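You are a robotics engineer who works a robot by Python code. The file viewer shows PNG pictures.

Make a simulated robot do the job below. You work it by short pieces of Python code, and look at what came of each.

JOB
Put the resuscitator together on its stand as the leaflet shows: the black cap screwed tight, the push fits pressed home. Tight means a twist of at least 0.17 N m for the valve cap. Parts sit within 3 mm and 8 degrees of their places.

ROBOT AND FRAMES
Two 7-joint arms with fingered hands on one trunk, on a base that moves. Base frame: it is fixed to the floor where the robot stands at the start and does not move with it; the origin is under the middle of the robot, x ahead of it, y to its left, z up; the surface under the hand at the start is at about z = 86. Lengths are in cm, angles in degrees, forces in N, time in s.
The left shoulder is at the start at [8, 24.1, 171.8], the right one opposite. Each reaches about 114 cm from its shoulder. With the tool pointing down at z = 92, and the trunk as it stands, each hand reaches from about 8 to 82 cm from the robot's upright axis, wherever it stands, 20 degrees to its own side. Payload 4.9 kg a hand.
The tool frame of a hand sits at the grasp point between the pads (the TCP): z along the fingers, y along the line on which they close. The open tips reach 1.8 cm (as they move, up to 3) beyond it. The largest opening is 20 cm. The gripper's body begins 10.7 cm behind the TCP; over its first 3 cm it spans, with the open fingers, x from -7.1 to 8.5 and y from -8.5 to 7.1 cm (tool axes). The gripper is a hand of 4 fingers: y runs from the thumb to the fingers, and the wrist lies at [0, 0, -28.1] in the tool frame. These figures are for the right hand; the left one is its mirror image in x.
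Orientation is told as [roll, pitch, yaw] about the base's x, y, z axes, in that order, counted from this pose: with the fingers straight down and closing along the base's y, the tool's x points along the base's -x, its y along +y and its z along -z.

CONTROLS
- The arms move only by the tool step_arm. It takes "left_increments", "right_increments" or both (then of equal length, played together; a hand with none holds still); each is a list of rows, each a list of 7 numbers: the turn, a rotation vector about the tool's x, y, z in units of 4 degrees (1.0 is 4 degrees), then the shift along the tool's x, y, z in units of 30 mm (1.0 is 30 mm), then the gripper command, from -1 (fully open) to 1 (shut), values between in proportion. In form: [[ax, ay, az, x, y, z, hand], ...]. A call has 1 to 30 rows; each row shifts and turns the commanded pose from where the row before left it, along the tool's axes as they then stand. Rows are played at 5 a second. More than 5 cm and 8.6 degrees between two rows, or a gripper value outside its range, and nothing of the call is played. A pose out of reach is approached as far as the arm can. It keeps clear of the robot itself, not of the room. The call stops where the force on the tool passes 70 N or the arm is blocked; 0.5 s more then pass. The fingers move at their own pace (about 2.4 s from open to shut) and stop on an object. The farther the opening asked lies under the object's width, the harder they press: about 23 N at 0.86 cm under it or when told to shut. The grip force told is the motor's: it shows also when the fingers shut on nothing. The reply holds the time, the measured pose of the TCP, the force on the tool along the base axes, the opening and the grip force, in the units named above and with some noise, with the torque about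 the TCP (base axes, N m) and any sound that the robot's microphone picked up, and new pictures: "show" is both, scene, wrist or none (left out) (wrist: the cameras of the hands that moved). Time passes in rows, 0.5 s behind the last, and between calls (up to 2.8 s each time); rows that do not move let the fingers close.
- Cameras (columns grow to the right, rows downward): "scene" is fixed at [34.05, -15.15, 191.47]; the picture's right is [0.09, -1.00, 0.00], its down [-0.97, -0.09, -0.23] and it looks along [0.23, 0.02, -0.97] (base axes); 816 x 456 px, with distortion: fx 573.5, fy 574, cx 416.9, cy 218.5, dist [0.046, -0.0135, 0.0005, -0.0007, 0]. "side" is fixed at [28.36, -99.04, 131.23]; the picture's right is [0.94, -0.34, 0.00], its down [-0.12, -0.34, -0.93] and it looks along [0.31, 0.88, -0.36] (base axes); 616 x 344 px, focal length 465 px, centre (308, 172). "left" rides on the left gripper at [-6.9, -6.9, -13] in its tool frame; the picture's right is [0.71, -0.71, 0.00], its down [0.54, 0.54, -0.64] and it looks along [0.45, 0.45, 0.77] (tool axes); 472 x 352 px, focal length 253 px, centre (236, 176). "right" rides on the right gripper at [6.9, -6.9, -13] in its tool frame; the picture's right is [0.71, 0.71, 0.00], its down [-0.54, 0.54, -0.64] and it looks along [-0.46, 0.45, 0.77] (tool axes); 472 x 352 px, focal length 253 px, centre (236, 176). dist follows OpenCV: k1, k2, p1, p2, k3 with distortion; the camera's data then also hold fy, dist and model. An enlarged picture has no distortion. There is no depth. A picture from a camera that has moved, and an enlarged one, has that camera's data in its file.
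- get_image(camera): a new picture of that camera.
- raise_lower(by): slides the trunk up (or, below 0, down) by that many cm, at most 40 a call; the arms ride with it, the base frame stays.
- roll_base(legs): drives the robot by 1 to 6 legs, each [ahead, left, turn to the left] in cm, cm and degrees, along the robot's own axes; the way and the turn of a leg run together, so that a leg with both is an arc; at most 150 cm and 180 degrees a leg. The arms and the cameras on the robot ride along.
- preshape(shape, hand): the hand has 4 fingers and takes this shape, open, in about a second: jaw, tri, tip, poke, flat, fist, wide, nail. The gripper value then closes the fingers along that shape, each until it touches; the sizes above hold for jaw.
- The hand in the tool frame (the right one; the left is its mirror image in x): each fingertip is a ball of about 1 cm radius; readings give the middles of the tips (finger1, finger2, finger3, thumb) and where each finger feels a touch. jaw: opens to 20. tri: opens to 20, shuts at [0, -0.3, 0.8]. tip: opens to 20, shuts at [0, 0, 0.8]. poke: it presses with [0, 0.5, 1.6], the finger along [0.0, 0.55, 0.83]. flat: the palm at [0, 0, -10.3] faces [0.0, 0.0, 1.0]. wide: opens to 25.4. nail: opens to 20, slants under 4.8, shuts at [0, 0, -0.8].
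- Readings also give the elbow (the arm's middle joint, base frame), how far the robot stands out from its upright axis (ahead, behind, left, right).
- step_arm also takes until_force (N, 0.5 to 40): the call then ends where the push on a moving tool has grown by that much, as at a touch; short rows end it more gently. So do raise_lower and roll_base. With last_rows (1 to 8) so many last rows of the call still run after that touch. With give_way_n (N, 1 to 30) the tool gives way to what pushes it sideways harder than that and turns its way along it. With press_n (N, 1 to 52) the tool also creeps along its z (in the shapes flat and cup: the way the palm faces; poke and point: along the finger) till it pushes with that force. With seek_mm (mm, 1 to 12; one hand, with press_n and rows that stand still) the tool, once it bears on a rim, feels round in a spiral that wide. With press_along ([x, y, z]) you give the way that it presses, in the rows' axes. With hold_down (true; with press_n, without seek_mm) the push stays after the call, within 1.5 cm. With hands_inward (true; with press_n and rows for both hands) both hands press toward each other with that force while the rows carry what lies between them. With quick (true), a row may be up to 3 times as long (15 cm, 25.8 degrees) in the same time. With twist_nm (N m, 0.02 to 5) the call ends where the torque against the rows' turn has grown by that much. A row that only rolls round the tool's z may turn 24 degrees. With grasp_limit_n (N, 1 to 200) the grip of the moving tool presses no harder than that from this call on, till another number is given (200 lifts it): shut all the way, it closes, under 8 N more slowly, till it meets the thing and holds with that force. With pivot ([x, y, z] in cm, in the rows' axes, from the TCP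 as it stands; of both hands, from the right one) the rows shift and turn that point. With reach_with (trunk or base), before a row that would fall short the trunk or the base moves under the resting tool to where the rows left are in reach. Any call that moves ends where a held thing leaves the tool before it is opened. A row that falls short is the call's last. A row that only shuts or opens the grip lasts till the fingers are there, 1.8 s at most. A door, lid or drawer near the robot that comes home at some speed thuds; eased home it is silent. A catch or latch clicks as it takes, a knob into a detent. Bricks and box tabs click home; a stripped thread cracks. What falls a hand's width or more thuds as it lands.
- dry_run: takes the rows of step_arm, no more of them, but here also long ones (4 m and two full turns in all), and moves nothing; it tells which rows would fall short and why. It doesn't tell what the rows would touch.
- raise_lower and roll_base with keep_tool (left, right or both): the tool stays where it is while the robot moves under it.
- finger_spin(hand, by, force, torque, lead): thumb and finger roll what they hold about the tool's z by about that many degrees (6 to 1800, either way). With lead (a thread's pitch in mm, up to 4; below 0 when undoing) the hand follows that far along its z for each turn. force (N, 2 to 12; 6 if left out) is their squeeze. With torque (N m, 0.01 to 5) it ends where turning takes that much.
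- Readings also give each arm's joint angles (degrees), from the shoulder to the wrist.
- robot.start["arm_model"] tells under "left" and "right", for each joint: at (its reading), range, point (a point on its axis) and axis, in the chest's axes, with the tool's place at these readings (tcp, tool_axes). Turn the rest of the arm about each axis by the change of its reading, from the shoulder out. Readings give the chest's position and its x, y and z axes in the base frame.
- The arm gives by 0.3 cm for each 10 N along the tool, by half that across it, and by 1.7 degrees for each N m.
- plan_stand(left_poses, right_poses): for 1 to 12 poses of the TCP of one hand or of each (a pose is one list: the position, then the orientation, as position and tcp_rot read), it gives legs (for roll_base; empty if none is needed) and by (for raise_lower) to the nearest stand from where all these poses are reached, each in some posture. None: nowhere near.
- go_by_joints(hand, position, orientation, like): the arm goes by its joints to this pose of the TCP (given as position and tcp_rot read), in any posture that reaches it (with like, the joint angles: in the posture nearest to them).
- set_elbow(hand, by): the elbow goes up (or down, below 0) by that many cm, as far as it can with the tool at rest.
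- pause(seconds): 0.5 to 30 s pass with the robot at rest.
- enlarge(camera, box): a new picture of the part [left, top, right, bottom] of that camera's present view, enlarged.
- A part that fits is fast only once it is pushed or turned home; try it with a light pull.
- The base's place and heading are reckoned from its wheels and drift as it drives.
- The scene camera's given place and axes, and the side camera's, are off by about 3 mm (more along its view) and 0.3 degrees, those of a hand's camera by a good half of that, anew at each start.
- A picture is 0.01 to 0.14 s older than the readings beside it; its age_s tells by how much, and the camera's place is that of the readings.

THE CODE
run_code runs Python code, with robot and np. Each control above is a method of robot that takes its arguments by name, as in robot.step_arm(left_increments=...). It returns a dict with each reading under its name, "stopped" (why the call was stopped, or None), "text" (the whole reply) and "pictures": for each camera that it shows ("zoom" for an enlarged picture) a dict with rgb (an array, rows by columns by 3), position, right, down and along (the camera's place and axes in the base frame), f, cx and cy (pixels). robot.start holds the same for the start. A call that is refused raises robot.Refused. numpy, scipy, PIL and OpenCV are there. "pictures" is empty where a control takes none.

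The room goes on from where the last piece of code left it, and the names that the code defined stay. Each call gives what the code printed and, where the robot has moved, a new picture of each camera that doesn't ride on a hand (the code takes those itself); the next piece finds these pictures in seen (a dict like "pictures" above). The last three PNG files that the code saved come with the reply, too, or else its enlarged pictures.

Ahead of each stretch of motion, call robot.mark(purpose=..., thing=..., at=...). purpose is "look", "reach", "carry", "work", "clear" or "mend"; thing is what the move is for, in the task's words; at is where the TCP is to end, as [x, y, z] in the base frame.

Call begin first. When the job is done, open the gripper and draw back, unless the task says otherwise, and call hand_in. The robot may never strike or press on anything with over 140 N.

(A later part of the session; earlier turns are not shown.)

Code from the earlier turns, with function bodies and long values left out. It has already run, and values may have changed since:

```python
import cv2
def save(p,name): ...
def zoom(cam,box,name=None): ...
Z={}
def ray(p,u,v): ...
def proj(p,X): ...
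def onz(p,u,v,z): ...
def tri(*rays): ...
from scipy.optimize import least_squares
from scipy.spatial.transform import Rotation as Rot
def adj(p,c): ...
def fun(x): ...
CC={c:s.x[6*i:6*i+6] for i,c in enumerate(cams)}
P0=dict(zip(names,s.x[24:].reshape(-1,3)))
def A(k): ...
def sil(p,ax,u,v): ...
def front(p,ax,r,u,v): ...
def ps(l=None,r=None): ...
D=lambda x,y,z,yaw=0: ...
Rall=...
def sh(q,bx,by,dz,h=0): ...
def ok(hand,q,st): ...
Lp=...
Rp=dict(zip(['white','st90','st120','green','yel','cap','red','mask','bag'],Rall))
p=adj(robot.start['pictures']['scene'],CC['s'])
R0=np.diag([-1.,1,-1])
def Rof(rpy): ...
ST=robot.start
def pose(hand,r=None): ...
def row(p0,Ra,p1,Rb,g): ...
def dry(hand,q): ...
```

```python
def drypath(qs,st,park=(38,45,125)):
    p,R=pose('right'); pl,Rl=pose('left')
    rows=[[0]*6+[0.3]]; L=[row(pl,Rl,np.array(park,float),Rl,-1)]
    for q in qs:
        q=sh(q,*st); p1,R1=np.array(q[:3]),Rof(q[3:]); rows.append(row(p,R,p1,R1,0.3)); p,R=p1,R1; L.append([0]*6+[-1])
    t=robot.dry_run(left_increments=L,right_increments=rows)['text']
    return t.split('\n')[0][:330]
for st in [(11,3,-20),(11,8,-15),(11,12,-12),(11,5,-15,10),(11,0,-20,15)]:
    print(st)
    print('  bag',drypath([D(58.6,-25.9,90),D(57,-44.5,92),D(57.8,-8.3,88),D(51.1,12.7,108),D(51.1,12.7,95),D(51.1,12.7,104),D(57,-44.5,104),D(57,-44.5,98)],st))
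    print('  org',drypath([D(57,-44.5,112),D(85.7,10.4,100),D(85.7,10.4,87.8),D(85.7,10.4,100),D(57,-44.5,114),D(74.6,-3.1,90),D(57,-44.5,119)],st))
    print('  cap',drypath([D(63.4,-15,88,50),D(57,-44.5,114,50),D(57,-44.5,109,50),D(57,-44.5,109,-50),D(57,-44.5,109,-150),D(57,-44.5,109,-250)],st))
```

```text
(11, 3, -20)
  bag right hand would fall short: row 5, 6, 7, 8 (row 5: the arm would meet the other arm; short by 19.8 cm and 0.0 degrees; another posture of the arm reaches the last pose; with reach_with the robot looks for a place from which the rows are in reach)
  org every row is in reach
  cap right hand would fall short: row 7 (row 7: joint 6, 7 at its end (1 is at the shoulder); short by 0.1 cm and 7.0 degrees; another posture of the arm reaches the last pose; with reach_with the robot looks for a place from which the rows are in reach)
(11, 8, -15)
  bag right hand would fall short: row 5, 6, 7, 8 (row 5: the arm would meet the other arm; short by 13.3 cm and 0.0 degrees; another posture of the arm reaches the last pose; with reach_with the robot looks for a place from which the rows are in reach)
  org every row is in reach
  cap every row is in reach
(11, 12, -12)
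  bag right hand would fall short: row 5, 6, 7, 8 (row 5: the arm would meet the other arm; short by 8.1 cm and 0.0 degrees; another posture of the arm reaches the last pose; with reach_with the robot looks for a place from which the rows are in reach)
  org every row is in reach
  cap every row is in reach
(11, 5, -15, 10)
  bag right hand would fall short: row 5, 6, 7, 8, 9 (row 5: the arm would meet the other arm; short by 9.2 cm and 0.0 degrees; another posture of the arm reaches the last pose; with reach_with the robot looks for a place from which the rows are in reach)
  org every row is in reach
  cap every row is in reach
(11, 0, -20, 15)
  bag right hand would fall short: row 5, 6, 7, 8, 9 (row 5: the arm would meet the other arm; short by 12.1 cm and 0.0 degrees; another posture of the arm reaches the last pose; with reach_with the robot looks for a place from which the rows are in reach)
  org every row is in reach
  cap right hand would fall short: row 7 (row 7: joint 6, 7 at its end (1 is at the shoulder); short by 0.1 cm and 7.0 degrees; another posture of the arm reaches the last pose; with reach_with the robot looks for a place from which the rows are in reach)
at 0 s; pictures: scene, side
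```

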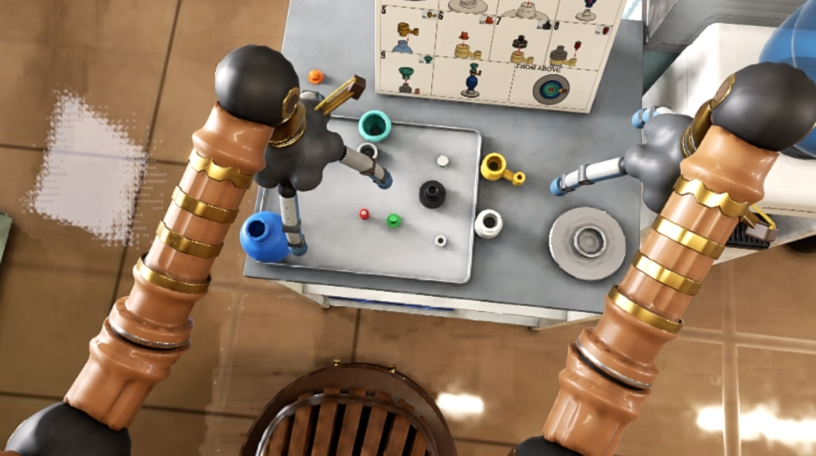

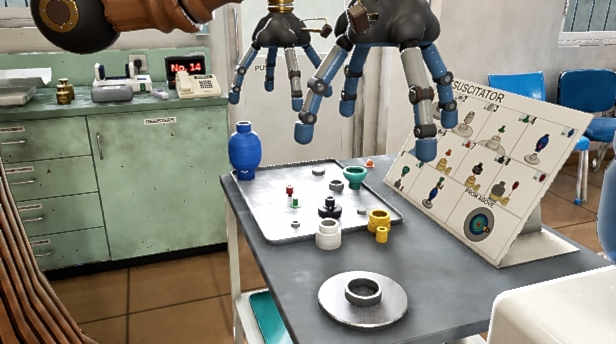

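```python
from scipy.spatial.transform import Slerp
LAST={'r':robot.start}
def G(w): return float(np.clip(1-w/10,-1,1))
def show(r,hand='right'):
    LAST['r']=r
    print('t',r['time'],'stopped',r['stopped'],'pos',r[hand+'_position'],'rot',r[hand+'_tcp_rot'],'F',r[hand+'_force'],'T',r[hand+'_wrist_torque'],'w',r[hand+'_gripper_width'],'gf',r[hand+'_grasp_force'])
    known=('time','left_','right_','trunk','robot x','stands','chest')
    for l in r['text'].split('\n'):
        if not l.startswith(known): print('   |',l)
    return r
def blend(pts,rad):
    pts=[np.array(p,float) for p in pts]; out=[pts[0]]
    for i in range(1,len(pts)-1):
        a,b,c=pts[i-1],pts[i],pts[i+1]
        la,lc=np.linalg.norm(b-a),np.linalg.norm(c-b)
        ra=min(rad,la*(0.5 if i>1 else 0.7)); rc=min(rad,lc*(0.5 if i<len(pts)-2 else 0.7))
        p0=b+(a-b)/la*ra; p2=b+(c-b)/lc*rc
        for t in np.linspace(0,1,15): out.append((1-t)**2*p0+2*t*(1-t)*b+t*t*p2)
    out.append(pts[-1]); return np.array(out)
def mkrows(hand,pts,R1=None,g0=None,g1=None,v=3.5,n=None,rad=6,rwin=(0,1),gwin=(0,1),r=None,start=None):
    p0,Ra=start or pose(hand,r or LAST['r'])
    R1=Ra if R1 is None else R1
    P=blend([p0]+list(pts),rad); s=np.r_[0,np.cumsum(np.linalg.norm(np.diff(P,axis=0),axis=1))]; L=s[-1]
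    rv=Rot.from_matrix(Ra.T@R1).as_rotvec(); ang=np.degrees(np.linalg.norm(rv))
    n=n or int(min(30,max(2,np.ceil(L/v*1.35)+1,np.ceil(ang/7*1.35/(rwin[1]-rwin[0])))))
    w=np.minimum(1,np.minimum(np.arange(n)+.6,n-np.arange(n)-.4)/max(1,n*0.25)); u=np.cumsum(w)/w.sum()
    rows=[];p,R=p0,Ra
    for t in u:
        q=np.array([np.interp(t*L,s,P[:,k]) for k in range(3)])
        Rn=Ra@Rot.from_rotvec(rv*np.clip((t-rwin[0])/(rwin[1]-rwin[0]),0,1)).as_matrix()
        g=g0 if g1 is None else g0+(g1-g0)*np.clip((t-gwin[0])/(gwin[1]-gwin[0]),0,1)
        rows.append(row(p,R,q,Rn,g)); p,R=q,Rn
    return rows
Y=lambda yaw:Rof([0,0,yaw])
L=mkrows('left',[[42,50,122]],Y(20),-1,n=18)
Rr=mkrows('right',[[47.6,-33.9,114]],Y(0),-1,G(7),n=18)
print(robot.dry_run(left_increments=L,right_increments=Rr)['text'])
robot.mark(purpose='reach',thing='white inlet housing',at=[58.6,-25.9,91])
r=show(robot.step_arm(left_increments=L,right_increments=Rr,show='wrist'))
print(r['text'])
save(r['pictures']['right'],'a.png')
Z['r_1a']=zoom('right',[136,100,336,250],'b.png')
```

```text
every row is in reach
left fingertips at the last pose, as now bent (base frame): [[52.1, 53.9, 121.1], [38.0, 60.5, 121.0], [31.5, 46.4, 121.1], [45.6, 39.8, 121.1]]
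right fingertips at the last pose, as now bent (base frame): [[36.6, -33.7, 113.3], [47.5, -22.8, 113.3], [58.4, -33.7, 113.3], [47.4, -44.7, 113.3]]
t 2.5 stopped None pos [54.72, -40.56, 114.39] rot [-0.1, 0.1, 0.1] F [-0.7, 0.0, 0.0] T [-0.01, 0.0, 0.03] w 14.62 gf 0.0
   | left hand out of reach, approached as far as the arm can: row 7 (row 7: joint 6 at its end (1 is at the shoulder); short by 3.8 cm and 1.0 degrees)
   | left joints allow a turn about the tool's z of: [270.0, -70.0]
   | right joints allow a turn about the tool's z of: [270.0, -130.0]
time: 2.5
left_position: [53.75, 16.57, 113.18]
left_tcp_rot: [0.0, 0.1, 5.6]
left_force: [-0.4, 0.1, 0.1]
left_wrist_torque: [0.02, 0.01, 0.02]
left_gripper_width: 20.0
left_grasp_force: 0.1
left_shape: jaw
left_fingertips: [[-10.98, 0.01, 0.79], [-0.01, 10.96, 0.83], [10.98, -0.04, 0.82], [0.0, -11.03, 0.86]]
left_joint angles: [-15.4, 3.7, 6.5, 111.8, -0.4, -115.4, 104.4]
left_elbow: [14.92, 22.83, 127.52]
left hand out of reach, approached as far as the arm can: row 7 (row 7: joint 6 at its end (1 is at the shoulder); short by 3.8 cm and 1.0 degrees)
right_position: [54.72, -40.56, 114.39]
right_tcp_rot: [-0.1, 0.1, 0.1]
right_force: [-0.7, 0.0, 0.0]
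right_wrist_torque: [-0.01, 0.0, 0.03]
right_gripper_width: 14.62
right_grasp_force: 0.0
right_shape: jaw
right_fingertips: [[7.82, -0.03, 0.83], [0.03, 7.87, 0.9], [-7.76, -0.08, 0.96], [-0.07, -8.27, 0.82]]
right_joint angles: [64.2, 11.8, -51.1, 108.3, 10.0, -115.4, -99.4]
right_elbow: [16.06, -33.48, 128.63]
left joints allow a turn about the tool's z of: [270.0, -70.0]
right joints allow a turn about the tool's z of: [270.0, -130.0]
trunk travel left (down, up): [-73.6, 10.4]
robot x, y, heading: [0.17, 0.1, 0.1]
stands out: [65.9, 30.0, 33.5, 51.6]
chest position: [0.6, -0.19, 171.78]
chest axes: [[1.0, 0.0, -0.0033], [0.0, 1.0, 0.0012], [0.0033, -0.0012, 1.0]]
at 3 s; pictures: scene, side, a.png, b.png
```

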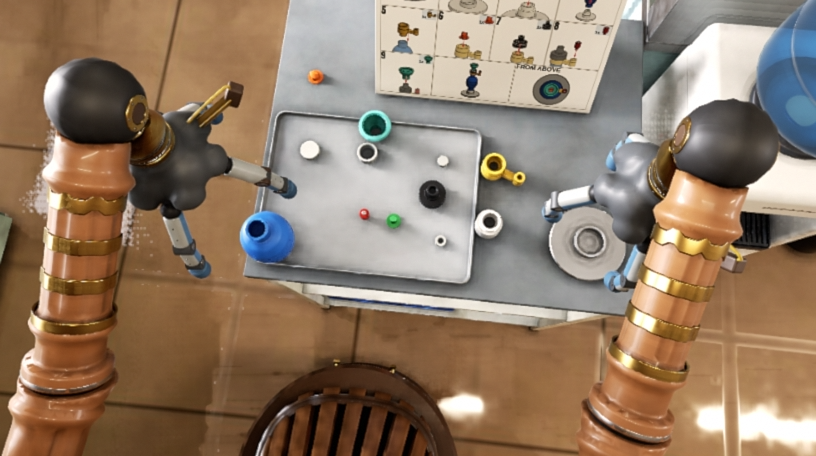

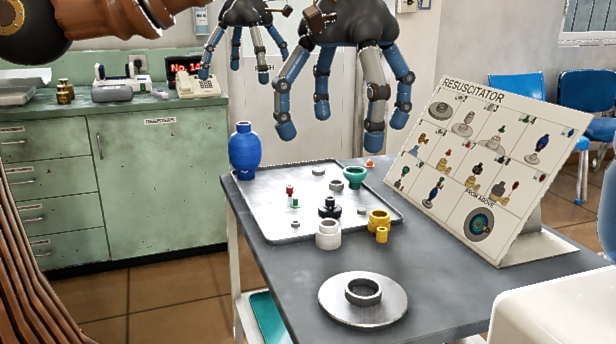

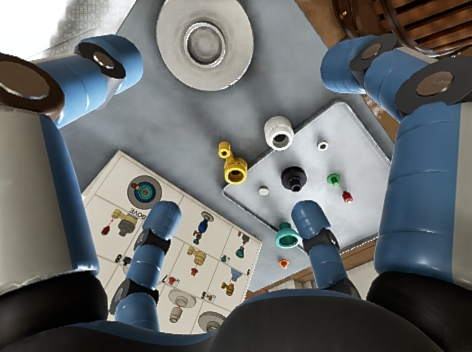

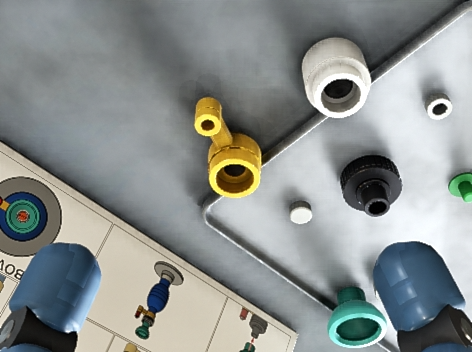

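```python
robot.mark(purpose='reach',thing='white inlet housing',at=[64.7,-25.6,114.4])
r=show(robot.roll_base(legs=[[10,15,0]]))
print(r['text'])
Z['r_2a']=zoom('right',[136,0,336,150],'a.png')
r2=robot.get_image(camera='right'); save(r2['pictures']['right'],'b.png')
Z['d_leaf']=zoom('side',[420,75,525,140],'c.png')
```

```text
t 4.6 stopped None pos [64.9, -26.28, 114.36] rot [-0.1, 0.3, -0.4] F [-0.5, 0.1, 0.3] T [0.01, -0.01, -0.05] w 15.34 gf 0.1
time: 4.6
left_position: [64.19, 30.98, 113.12]
left_tcp_rot: [-0.1, 0.1, 5.4]
left_force: [0.7, 0.8, -0.8]
left_wrist_torque: [-0.01, 0.0, 0.03]
left_gripper_width: 20.0
left_grasp_force: 0.0
left_shape: jaw
left_fingertips: [[-10.98, 0.01, 0.79], [-0.01, 10.96, 0.83], [10.98, -0.04, 0.82], [0.0, -11.03, 0.86]]
left_joint angles: [-15.4, 3.6, 6.6, 111.9, -0.4, -115.4, 104.3]
left_elbow: [25.09, 37.36, 127.59]
right_position: [64.9, -26.28, 114.36]
right_tcp_rot: [-0.1, 0.3, -0.4]
right_force: [-0.5, 0.1, 0.3]
right_wrist_torque: [0.01, -0.01, -0.05]
right_gripper_width: 15.34
right_grasp_force: 0.1
right_shape: jaw
right_fingertips: [[8.73, -0.01, 0.78], [0.04, 8.79, 0.79], [-8.64, -0.04, 0.77], [-0.03, -8.67, 0.81]]
right_joint angles: [64.1, 11.9, -51.0, 108.3, 10.1, -115.5, -99.4]
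right_elbow: [26.3, -18.77, 128.77]
trunk travel left (down, up): [-73.7, 10.3]
robot x, y, heading: [10.36, 14.7, -0.4]
stands out: [66.0, 30.0, 33.8, 51.5]
chest position: [10.83, 14.46, 171.88]
chest axes: [[1.0, -0.0058, -0.0041], [0.0058, 1.0, -0.0003], [0.0041, 0.0003, 1.0]]
at 5 s; pictures: scene, side, a.png, b.png, c.png
```

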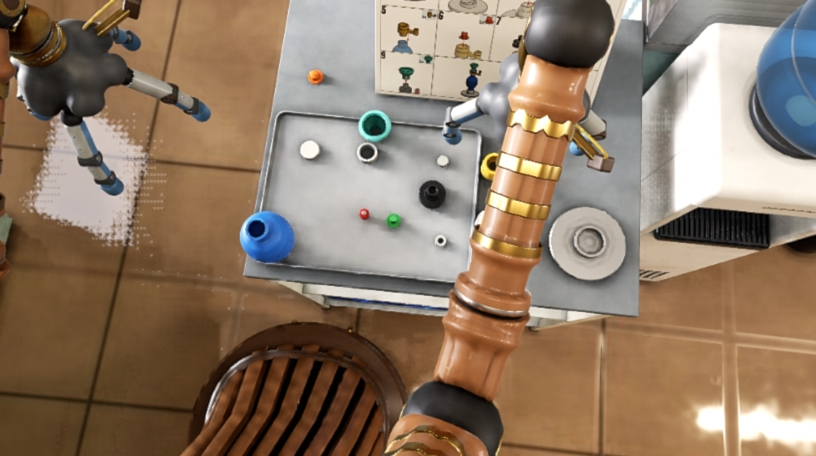

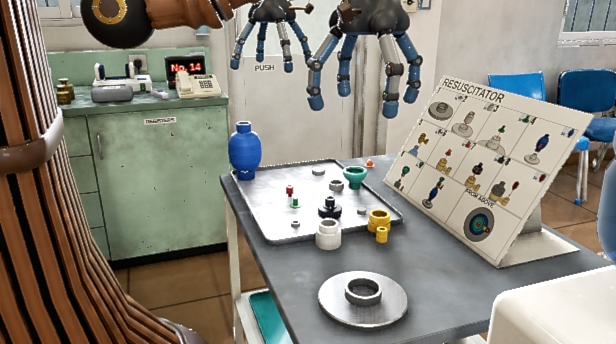

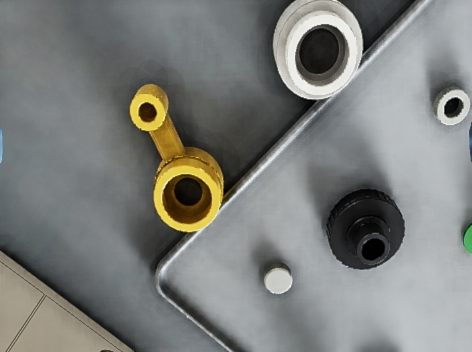

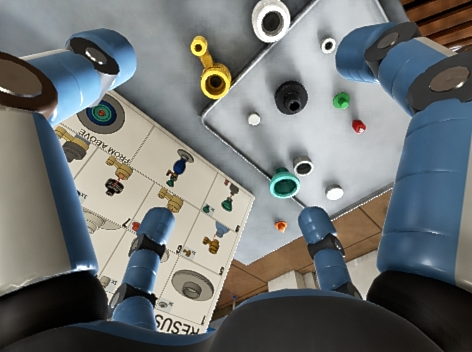

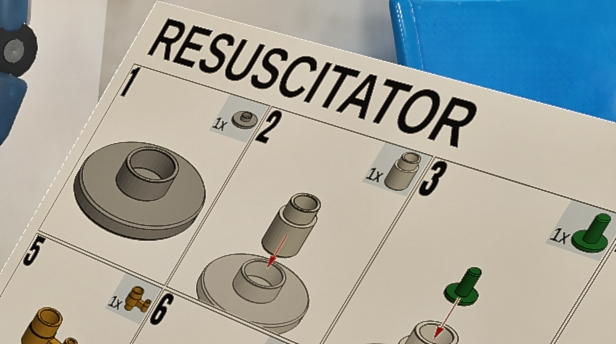

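```python
from scipy.ndimage import map_coordinates, gaussian_filter
def hz(X,half=4.0,cam='right',name=None,corr=None):
    p=robot.get_image(camera=cam)['pictures'][cam]
    c=proj(p,X); d=(np.array(X)-p['position'])@p['along']; H,W=p['rgb'].shape[:2]
    h=max(half*p['f']/d, H/12*0.9); w=h*W/H
    box=[c[0]-w,c[1]-h,c[0]+w,c[1]+h]
    dx=max(0,-box[0])-max(0,box[2]-W); dy=max(0,-box[1])-max(0,box[3]-H)
    box=[int(max(0,box[0]+dx)),int(max(0,box[1]+dy)),int(min(W,box[2]+dx)),int(min(H,box[3]+dy))]
    return zoom(cam,box,name)
def circ(c,r,n=120,a0=0,a1=360):
    t=np.radians(np.linspace(a0,a1,n,endpoint=(a1-a0<360))); return np.array(c)+r*np.c_[np.cos(t),np.sin(t),0*t]
def edges(p,P3,P3o,win,sig=1.0):
    im=p.setdefault('_g',gaussian_filter(p['rgb'].astype(float),(sig,sig,0)))
    a=proj(p,P3); t=np.gradient(a,axis=0); nrm=np.c_[t[:,1],-t[:,0]]; nrm/=np.linalg.norm(nrm,axis=1)[:,None]
    s=np.arange(-win,win+.01,.25); Q=a[:,None]+nrm[:,None]*s[None,:,None]
    I=np.stack([map_coordinates(im[...,k],[Q[...,1]-.5,Q[...,0]-.5],order=1,mode='nearest') for k in range(3)],-1)
    g=np.linalg.norm(np.gradient(I,axis=1),axis=2)*4
    j=(g*np.exp(-.5*(s/win/1.2)**2)).argmax(1); m=g[np.arange(len(j)),j]
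    H,W=im.shape[:2]; ok=(j>0)&(j<len(s)-1)&(m>2.5)&(a[:,0]>2)&(a[:,0]<W-3)&(a[:,1]>2)&(a[:,1]<H-3)
    return a+nrm*s[j][:,None],nrm,ok
def fitc(p,c,rings,free='xy',wins=(8,5,3,2.5)):
    # rings: (r,dz[,a0,a1]); free: xy, xyz or xyr
    x=np.array([*c,*[q[0] for q in rings]],float)
    idx=[0,1]+([2] if 'z' in free else [])+(list(range(3,len(x))) if 'r' in free else [])
    def mod(x): return [circ(x[:3]+[0,0,q[1]],x[3+i],120,*q[2:]) for i,q in enumerate(rings)]
    for w in wins:
        E=[edges(p,P3,None,w) for P3 in mod(x)]
        def f(y):
            z=x.copy(); z[idx]=y
            return np.concatenate([((proj(p,P3)-e)*nr).sum(1)[ok] for P3,(e,nr,ok) in zip(mod(z),E)])
        s=least_squares(f,x[idx],loss='cauchy',f_scale=max(.6,w/4)); x[idx]=s.x
    return x,float(np.median(np.abs(s.fun))),len(s.fun)
def draw(p,curves,name=None,scale=1):
    im=cv2.resize(np.ascontiguousarray(p['rgb']),None,fx=scale,fy=scale,interpolation=cv2.INTER_CUBIC)
    for P3 in curves:
        for u,v in proj(p,P3)[::2]*scale:
            if 0<=u<im.shape[1] and 0<=v<im.shape[0]: im[int(v),int(u)]=(255,0,255)
    if name: save(im,name)
    return im
def tile(ims,name,cols=2):
    ims=[i['rgb'] if isinstance(i,dict) else i for i in ims]
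    h=max(i.shape[0] for i in ims); w=max(i.shape[1] for i in ims); rows=-(-len(ims)//cols)
    o=np.zeros((h*rows,w*cols,3),np.uint8)
    for k,i in enumerate(ims): o[k//cols*h:k//cols*h+i.shape[0],k%cols*w:k%cols*w+i.shape[1]]=i
    save(o,name)
RING={'white':[(1.85,0),(1.45,0)],'yellow':[(1.97,0),(1.58,0)],'yside':[(1.0,0),(.54,0)],'cap':[(1.08,0),(.72,0)],'mask':[(2.7,0),(2.2,0)],'green':[(1.37,-1.7)],'orangebase':[(1.51,0)],'grey':[(.95,0)]}
ims=[]
for k in RING:
    p=hz(P0[k],3); Z['r2_'+k]=p
    ims.append(draw(p,[circ(P0[k]+[0,0,q[1]],q[0]) for q in RING[k]]))
tile(ims[:4],'a.png'); tile(ims[4:],'b.png')
```

```text
at 5 s; pictures: a.png, b.png
```

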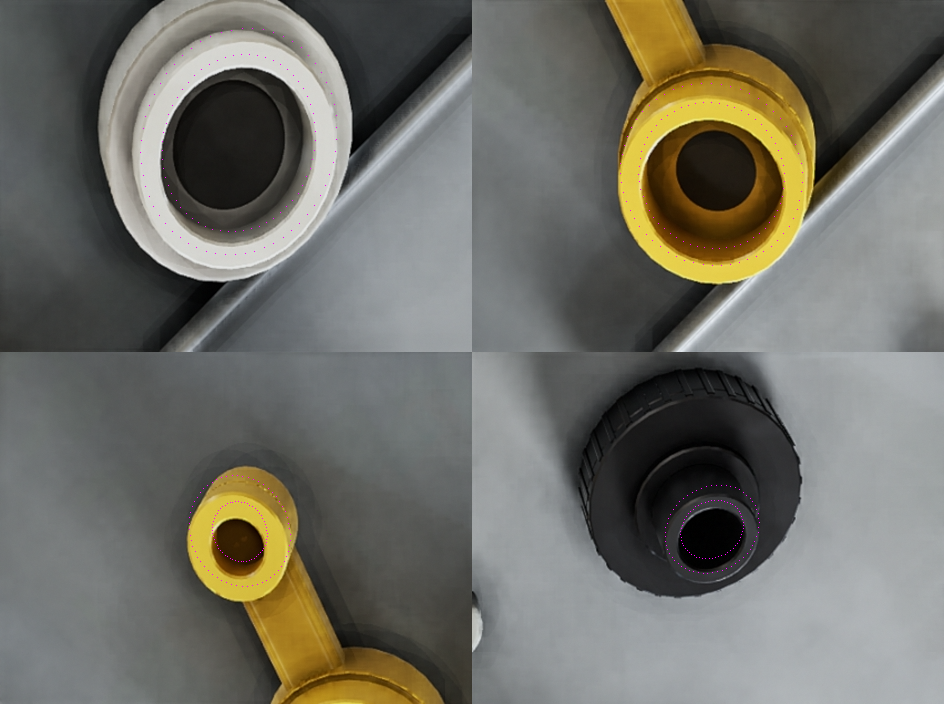

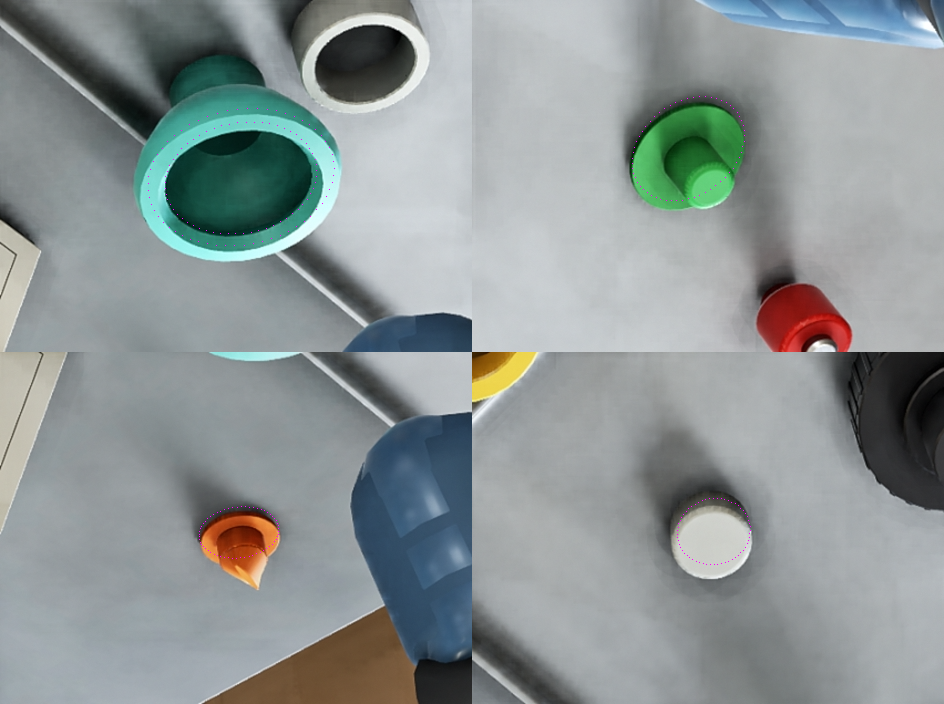

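```python
for k in ['white','yellow','yside','cap','green']:
    p=Z['r2_'+k]; x,e,n=fitc(p,P0[k]+[.2,.2,0],RING[k],'xyr'); print(k,(x[:3]-P0[k]).round(2),x[3:].round(2),round(e,2),n)
L=mkrows('left',[[59,58,107]],Y(20),-1,n=12)
Rr=mkrows('right',[[58.85,-25.7,95]],Y(0),G(14),G(7),n=12,gwin=(0,.7))
print(robot.dry_run(left_increments=L,right_increments=Rr)['text'].split('\n')[0])
robot.mark(purpose='reach',thing='white inlet housing',at=[58.8,-25.7,91])
r=show(robot.step_arm(left_increments=L,right_increments=Rr,show='wrist'))
print(r['right_joint angles'],r['left_position'],r['right_fingertips'])
save(r['pictures']['right'],'a.png')
Z['r3']=zoom('right',[146,80,326,215],'b.png')
```

```text
white [0.17 0.15 0.  ] [1.88 1.46] 0.56 239
yellow [0.24 0.23 0.  ] [2.05 1.55] 0.21 235
yside [0.25 0.15 0.  ] [1.   0.53] 0.03 234
cap [0.17 0.21 0.  ] [1.07 0.78] 0.22 231
green [0.14 0.22 0.  ] [1.38] 0.2 112
every row is in reach
t 8.0 stopped None pos [58.61, -25.79, 95.26] rot [0.3, -0.2, 0.2] F [0.3, -0.4, 0.1] T [0.0, 0.0, 0.01] w 6.97 gf 0.1
   | left joints allow a turn about the tool's z of: [250.0, -80.0]
   | right joints allow a turn about the tool's z of: [290.0, -50.0]
[69.4, -4.1, -44.7, 93.6, -2.6, -90.5, -115.4] [58.87, 57.92, 107.25] [[4.51, -0.01, 0.73], [-0.03, 4.54, 0.75], [-4.41, 0.0, 0.73], [-0.01, -4.43, 0.8]]
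at 8 s; pictures: scene, side, a.png, b.png
```

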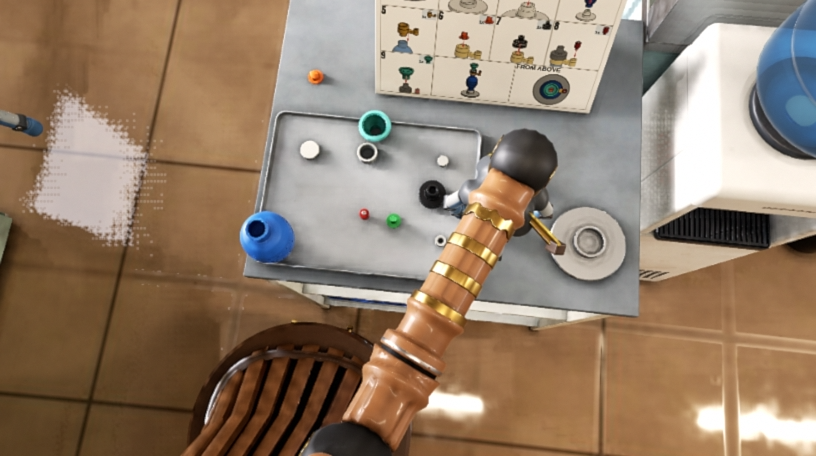

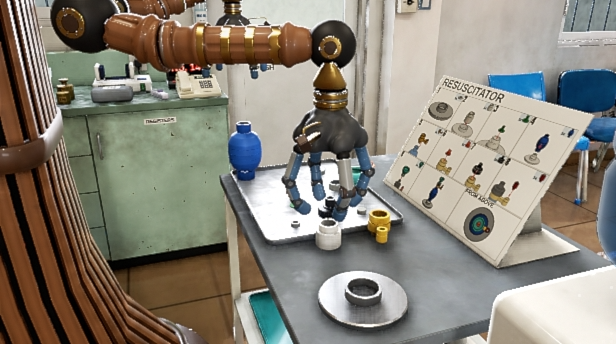

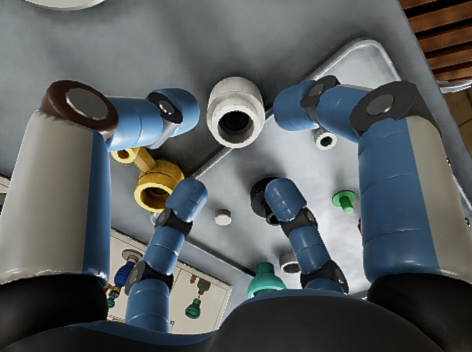

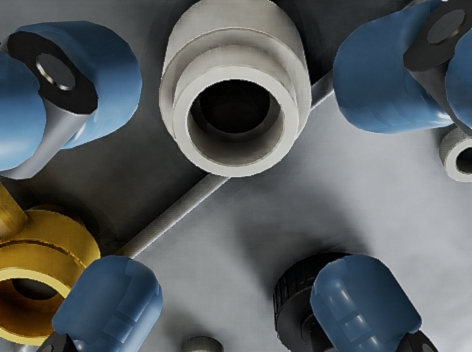

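```python
Z['d3']=zoom('side',[270,170,400,255],'a.png')
p=hz(P0['white'],3); Z['r3_white']=p
x,e,n=fitc(p,P0['white']+[.17,.15,0],RING['white'],'xyr'); print(x.round(2),e,n)
x2,e,n=fitc(p,x[:3],[(1.88,0),(1.46,0)],'xyz'); print(x2.round(2),e,n)
im=draw(p,[circ(x[:3],x[3]),circ(x[:3],x[4]),circ(x[:3]-[0,0,1.35],2.39),circ(x[:3]-[0,0,1.2],1.15)])
print(p['position'],p['along'],p['right'])
pp,R=pose('right',r); print('cam in tool',R.T@(p['position']-pp),R.T@p['right'],R.T@p['down'],R.T@p['along'])
p=Z['r3']; tips=np.array(r['right_fingertips'])
def ball(p,c,rad):
    d=c-p['position']; d/=np.linalg.norm(d); a=np.cross(d,[0,0,1.]); a/=np.linalg.norm(a); b=np.cross(d,a); t=np.linspace(0,2*np.pi,160)
    return c+rad*(np.outer(np.cos(t),a)+np.outer(np.sin(t),b))
draw(p,[ball(p,pp+R@t,1.0) for t in tips],'b.png',2)
save(im,'c.png')
```

```text
[ 58.78 -25.6   90.49   1.88   1.48] 0.4743971012966235 236
[ 58.77 -25.61  90.5    1.88   1.46] 0.6800299405435709 239
[ 51.76 -32.66 108.1 ] [ 0.4547  0.4586 -0.7634] [-7.098e-01  7.044e-01  3.000e-04]
cam in tool [  6.8290772   -6.77859834 -12.89958562] [0.7073315  0.70687818 0.00093214] [-0.54203893  0.54328318 -0.64107603] [-0.4536305   0.45299829  0.76737053]
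at 8 s; pictures: a.png, b.png, c.png
```

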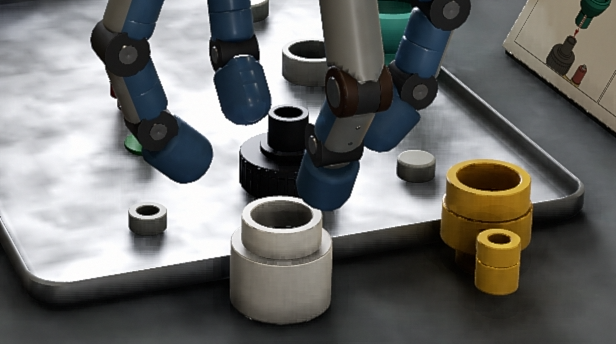

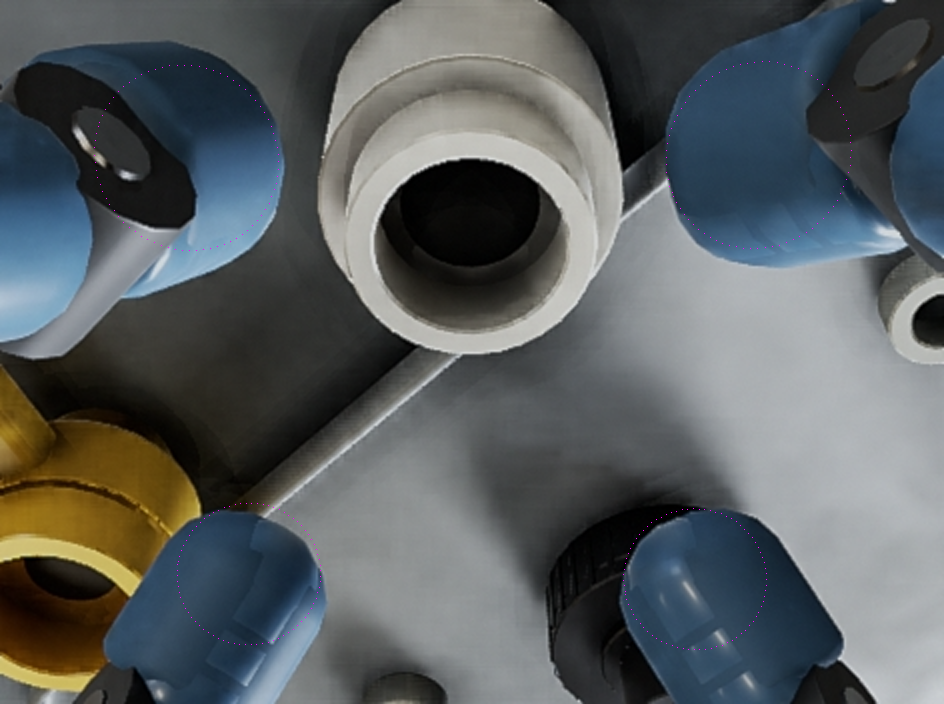

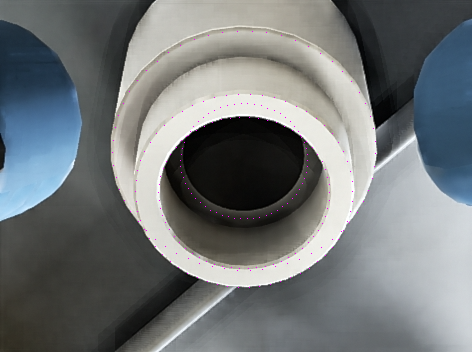

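```python
from scipy.optimize import minimize
def gimg(p,sig):
    k='_G%.1f'%sig
    if k not in p:
        im=p['rgb'].astype(float)
        p[k]=(np.stack([gaussian_filter(im[...,c],sig,order=(0,1)) for c in range(3)],-1),np.stack([gaussian_filter(im[...,c],sig,order=(1,0)) for c in range(3)],-1))
    return p[k]
def score(p,P3,sig):
    gx,gy=gimg(p,sig); a=proj(p,P3); t=np.gradient(a,axis=0); nr=np.c_[t[:,1],-t[:,0]]; nr/=np.linalg.norm(nr,axis=1)[:,None]
    co=[a[:,1]-.5,a[:,0]-.5]
    g=np.stack([map_coordinates(gx[...,c],co,order=1)*nr[:,0]+map_coordinates(gy[...,c],co,order=1)*nr[:,1] for c in range(3)],-1)
    return np.sqrt(np.linalg.norm(g,axis=1)+.3).sum()
def fit2(p,c,rings,free='xy',rng=.3,step=.04):
    x=np.array([*c,*[q[0] for q in rings]],float)
    idx=[0,1]+([2] if 'z' in free else [])+(list(range(3,len(x))) if 'r' in free else [])
    def mod(x): return [circ(x[:3]+[0,0,q[1]],x[3+i],120,*q[2:]) for i,q in enumerate(rings)]
    sc=lambda x,s:sum(score(p,P3,s) for P3 in mod(x))
    gs=np.arange(-rng,rng+1e-6,step); best=max(((sc(x+np.r_[a,b,np.zeros(len(x)-2)],1.5),a,b) for a in gs for b in gs))
    x[:2]+=best[1:]
    for s in (1.5,1.0):
        def f(y):
            z=x.copy(); z[idx]=y; return -sc(z,s)
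        o=minimize(f,x[idx],method='Nelder-Mead',options=dict(initial_simplex=np.vstack([x[idx],x[idx]+.025*np.eye(len(idx))]),xatol=1e-3,fatol=1e-2)); x[idx]=o.x
    return x,mod(x)
p=Z['r3_white']; x,cv=fit2(p,[58.8,-25.6,90.49],[(1.83,0),(1.44,0)],'xyr'); print(x.round(3)); draw(p,cv,'a.png',2)
W=x[:3].copy()
rows=mkrows('right',[[W[0],W[1],90.85]],Y(0),G(7),G(5.5),n=5)
r=show(robot.step_arm(right_increments=rows))
print(r['right_fingertips'])
```

```text
[ 58.777 -25.597  90.49    1.881   1.482]
t 9.5 stopped None pos [58.81, -25.57, 90.91] rot [-0.4, 0.1, -0.3] F [-0.3, 0.6, 0.1] T [0.01, -0.02, 0.03] w 5.41 gf 0.1
   | right joints allow a turn about the tool's z of: [290.0, -60.0]
[[3.33, -0.01, 0.71], [-0.03, 3.36, 0.7], [-3.37, 0.06, 0.69], [-0.05, -3.57, 0.81]]
at 9 s; pictures: scene, side, a.png
```

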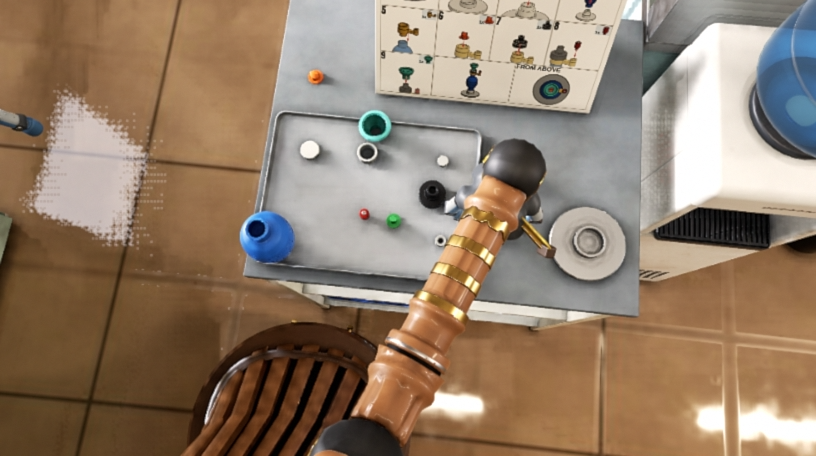

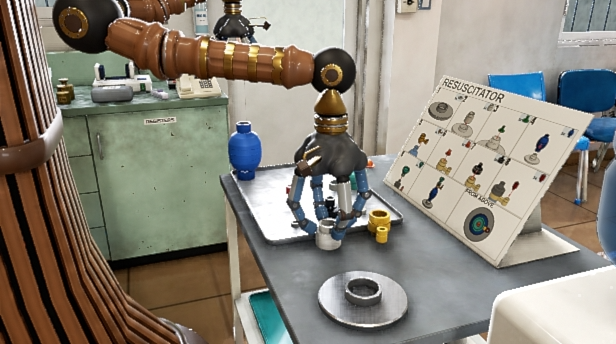

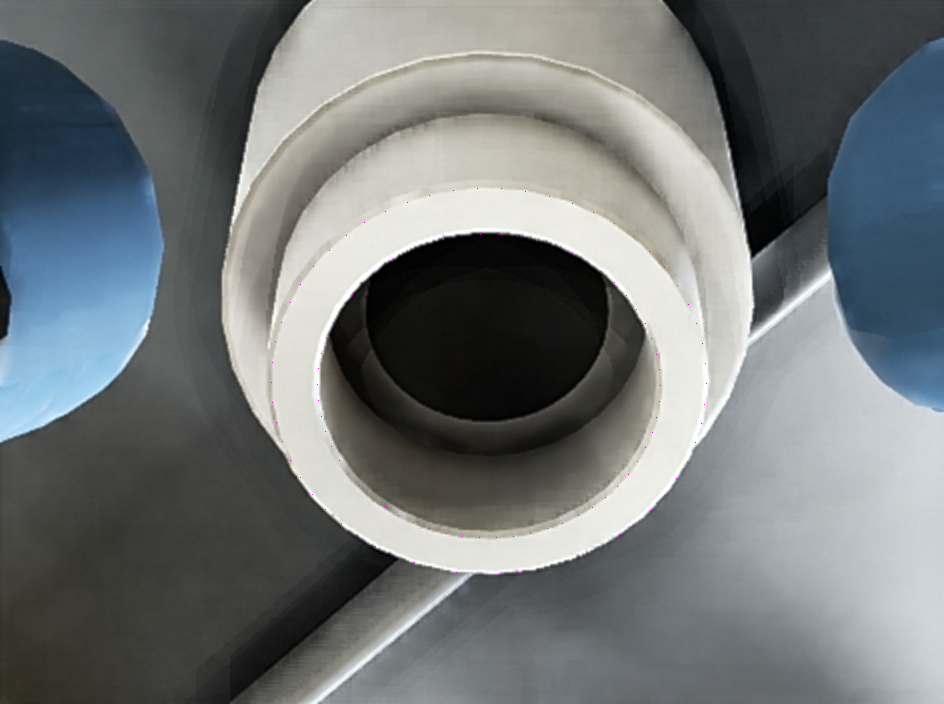

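```python
for i in range(3):
    q=robot.get_image(camera='right'); p=q['pictures']['right']; print(p['position'],p['along'],p['right'],q.get('right_position'),q.get('time'))
pp,R=pose('right',r); print('cam in tool',R.T@(p['position']-pp),R.T@p['right'],R.T@p['down'],R.T@p['along'])
Z['d4']=zoom('side',[280,205,382,262],'a.png')
p=hz([58.8,-25.6,90],3.5,name='b.png'); x,cv=fit2(p,W,[(1.88,0),(1.48,0)],'xyz'); print(x.round(3))
x,cv=fit2(p,W,[(1.88,0),(1.48,0)],'xy'); print(x.round(3))
```

```text
[ 52.07 -32.36 103.96] [ 0.4552  0.4481 -0.7694] [-0.7025  0.7117 -0.0012] None None
[ 52.07 -32.36 103.96] [ 0.4552  0.4481 -0.7694] [-0.7025  0.7117 -0.0012] None None
[ 52.07 -32.36 103.96] [ 0.4552  0.4481 -0.7694] [-0.7025  0.7117 -0.0012] None None
cam in tool [  6.72712174  -6.91605461 -12.99031261] [ 0.70621364  0.70801171 -0.0025103 ] [-0.54304323  0.53957784 -0.64343138] [-0.45418969  0.45583215  0.76544483]
[ 58.867 -25.667  90.656   1.88    1.48 ]
[ 58.942 -25.603  90.49    1.88    1.48 ]
at 9 s; pictures: a.png, b.png
```

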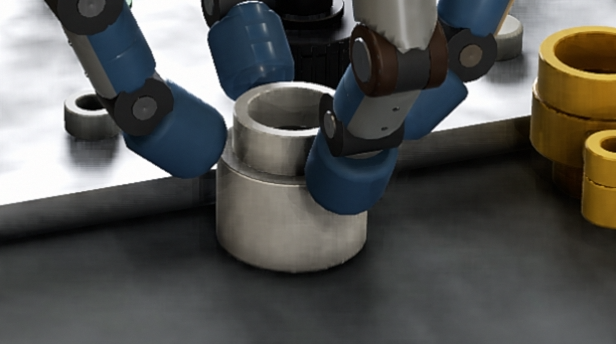

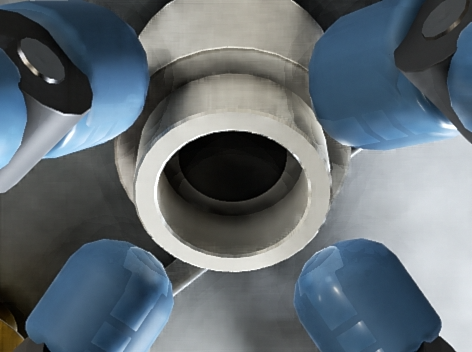

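```python
r=show(robot.step_arm(right_increments=[[0,0,0,0,0,0,1]],show='wrist'))
print(r['text'])
p=r['pictures']['right']; pp,R=pose('right',r); print('cam in tool',R.T@(p['position']-pp),R.T@p['right'],R.T@p['down'],R.T@p['along'])
TC=[(R.T@(p['position']-pp),np.c_[R.T@p['right'],R.T@p['down'],R.T@p['along']])]
zoom('side',[280,205,382,262],'a.png')
p=hz([58.8,-25.6,90],3.5,name='b.png')
```

```text
t 10.6 stopped None pos [58.88, -25.74, 90.89] rot [-0.4, 0.1, -0.3] F [0.3, 0.3, 2.4] T [0.06, 0.0, -0.01] w 3.51 gf 13.0
   | right joints allow a turn about the tool's z of: [290.0, -60.0]
time: 10.6
left_position: [58.86, 57.91, 107.24]
left_tcp_rot: [-0.1, 0.2, 19.9]
left_force: [0.3, -1.0, 0.8]
left_mean force: [-0.05, -0.28, 0.02]
left_wrist_torque: [0.0, 0.02, 0.0]
left_gripper_width: 20.0
left_grasp_force: 0.1
left_shape: jaw
left_fingertips: [[-10.98, 0.01, 0.79], [-0.01, 10.96, 0.83], [10.98, -0.04, 0.82], [0.0, -11.03, 0.86]]
left_joint angles: [2.9, -0.2, 23.2, 107.4, 0.1, -107.4, 84.1]
left_elbow: [22.12, 40.38, 127.15]
right_position: [58.88, -25.74, 90.89]
right_tcp_rot: [-0.4, 0.1, -0.3]
right_force: [0.3, 0.3, 2.4]
right_mean force: [-0.13, -0.35, 0.72]
right_wrist_torque: [0.06, 0.0, -0.01]
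right_gripper_width: 3.51
right_grasp_force: 13.0
right_shape: jaw
right_fingertips: [[2.88, 0.03, 0.92], [0.07, 2.52, 0.88], [-2.46, -0.01, 0.87], [0.07, -2.83, 0.78]]
right_touch: [[2.38, 0.01, 1.22], [0.02, 1.91, 1.29], [-2.02, -0.08, 1.4], [0.11, -2.03, 0.74]]
right_joint angles: [67.8, -2.4, -45.0, 86.4, -2.0, -84.5, -112.8]
right_elbow: [21.03, -9.7, 126.95]
right joints allow a turn about the tool's z of: [290.0, -60.0]
trunk travel left (down, up): [-73.7, 10.3]
robot x, y, heading: [10.34, 14.68, -0.5]
stands out: [60.0, 30.0, 55.5, 48.9]
chest position: [10.5, 14.38, 171.87]
chest axes: [[1.0, -0.0062, -0.0023], [0.0062, 1.0, -0.0002], [0.0023, 0.0002, 1.0]]
cam in tool [  6.76757491  -6.79557    -12.89108057] [ 0.70830296  0.70589942 -0.00269191] [-0.54133645  0.54076682 -0.64373671] [-0.45298098  0.45742442  0.76523582]
at 11 s; pictures: scene, side, a.png, b.png
```

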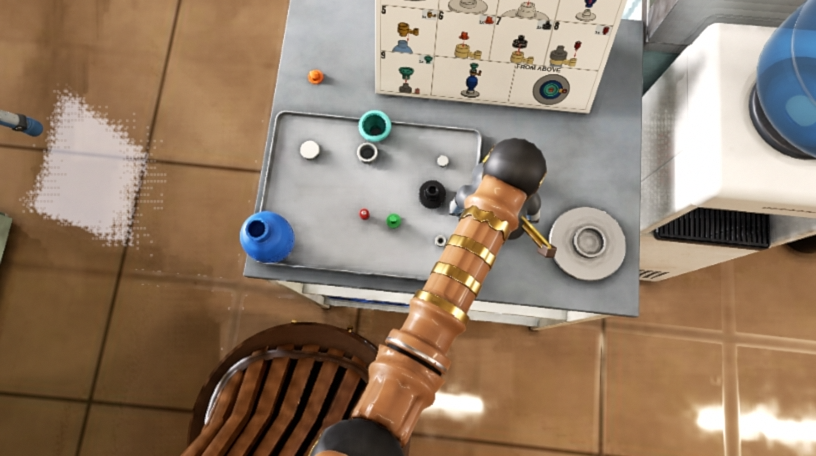

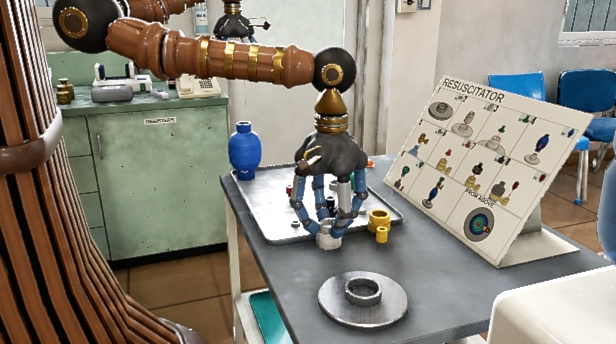

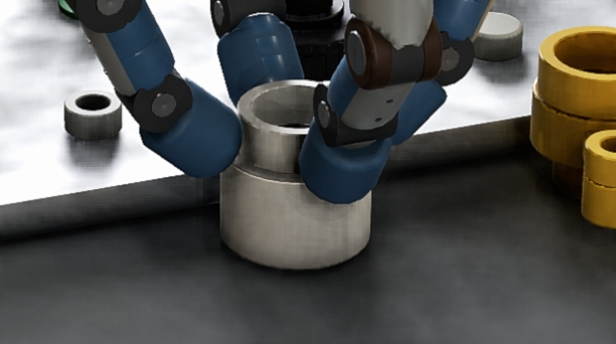

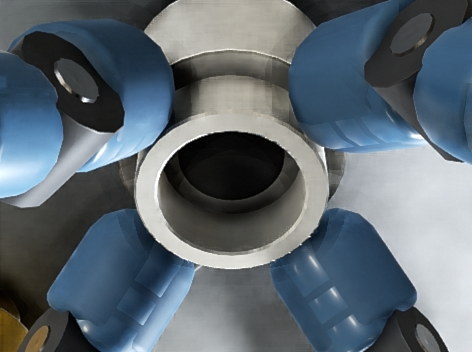

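```python
def addT(r):
    p=r['pictures'].get('right')
    if p:
        pp,R=pose('right',r); TC.append((R.T@(p['position']-pp),np.c_[R.T@p['right'],R.T@p['down'],R.T@p['along']]))
addT(robot.start) if 'right' in robot.start['pictures'] else None
def go(pts,R1=None,g0=None,g1=None,kw={},start=None,**k):
    rows=mkrows('right',pts,R1,g0,g1,start=start,**k)
    r=show(robot.step_arm(right_increments=rows,show='wrist',**kw)); addT(r); return r
robot.mark(purpose='carry',thing='white inlet housing',at=[57.2,-44.3,92])
r=go([[58.85,-25.7,96],[57.2,-44.3,96.5],[57.2,-44.3,95]],None,1,v=3,rad=4)
print(r['right_fingertips'],r.get('right_touch'))
Z['d5']=zoom('side',[305,235,420,305],'a.png')
Z['r5']=hz([57.2,-44.3,90.5],5.5,name='b.png')
save(r['pictures']['right'],'c.png')
```

```text
t 14.2 stopped None pos [57.23, -44.13, 94.8] rot [-0.3, 0.1, -0.3] F [0.4, -1.1, -0.6] T [0.01, -0.01, -0.01] w 3.26 gf 23.3
   | right joints allow a turn about the tool's z of: [300.0, -50.0]
[[2.68, 0.11, 0.86], [-0.02, 2.47, 0.82], [-2.51, 0.0, 0.83], [-0.02, -2.56, 0.81]] [[2.35, -0.07, 1.54], [-0.05, 2.09, 1.23], [-2.14, -0.01, 1.59], [0.09, -1.96, 0.76]]
at 14 s; pictures: scene, side, a.png, b.png, c.png
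```

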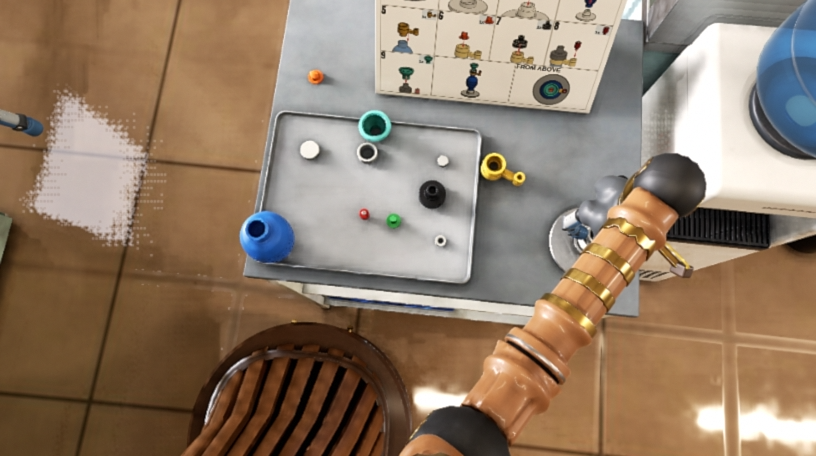

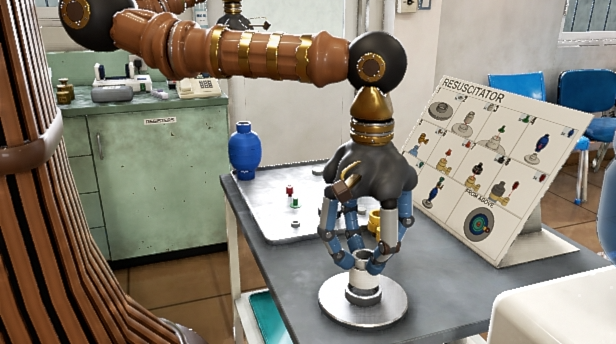

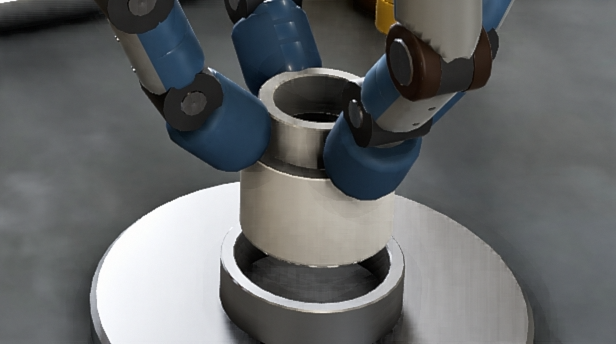

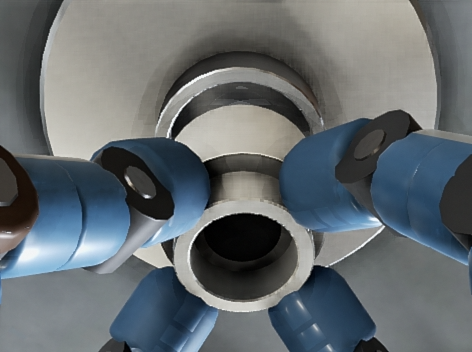

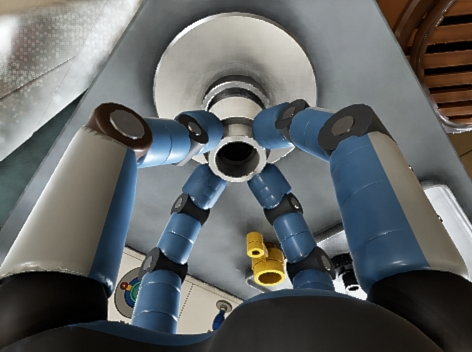

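```python
p=Z['r5']
xw,c1=fit2(p,[57.25,-44.15,94.5],[(1.88,0),(1.48,0)],'xyz'); print('white top',xw.round(2))
xb,c2=fit2(p,[*xw[:2],xw[2]-4.44],[(2.39,0,190,260)],'xy',rng=.15); print('white bottom',xb.round(2))
xs,c3=fit2(p,[57.2,-44.3,88.64],[(2.83,0,170,280),(2.46,0,170,280),(6.85,-1.45,140,180),(6.85,-1.45,270,310)],'xy'); print('stand',xs.round(2))
draw(p,c1+c2+c3,'a.png',2)
p=adj(Z['d5'],CC['d'])
xs2,c3=fit2(p,P0['stand'],[(2.83,0,160,340),(2.46,0,160,340)],'xy',rng=.15); print('side stand',xs2.round(2))
xb2,c2=fit2(p,[57.1,-44.4,xw[2]-4.44],[(2.38,0,160,325)],'xy'); print('side white bottom',xb2.round(2))
xw2,c1=fit2(p,[57.1,-44.4,xw[2]],[(1.88,0,60,270),(1.48,0,60,270)],'xy'); print('side white top',xw2.round(2))
draw(p,c1+c2+c3,'b.png',2)
print(p['right'][:2]@(xb2-xs2)[:2])
```

```text
white top [ 57.4  -43.77  94.15   1.88   1.48]
white bottom [ 57.35 -43.94  89.71   2.39]
stand [ 57.19 -44.18  88.64   2.83   2.46   6.85   6.85]
side stand [ 57.07 -44.33  88.64   2.83   2.46]
side white bottom [ 57.23 -44.11  89.71   2.38]
side white top [ 57.27 -44.01  94.15   1.88   1.48]
Traceback (most recent call last):
  File "code25", line 12, in <module>
    print(p['right'][:2]@(xb2-xs2)[:2])
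                          ~~~^~~~
ValueError: operands could not be broadcast together with shapes (4,) (5,)
at 14 s; pictures: a.png, b.png
```

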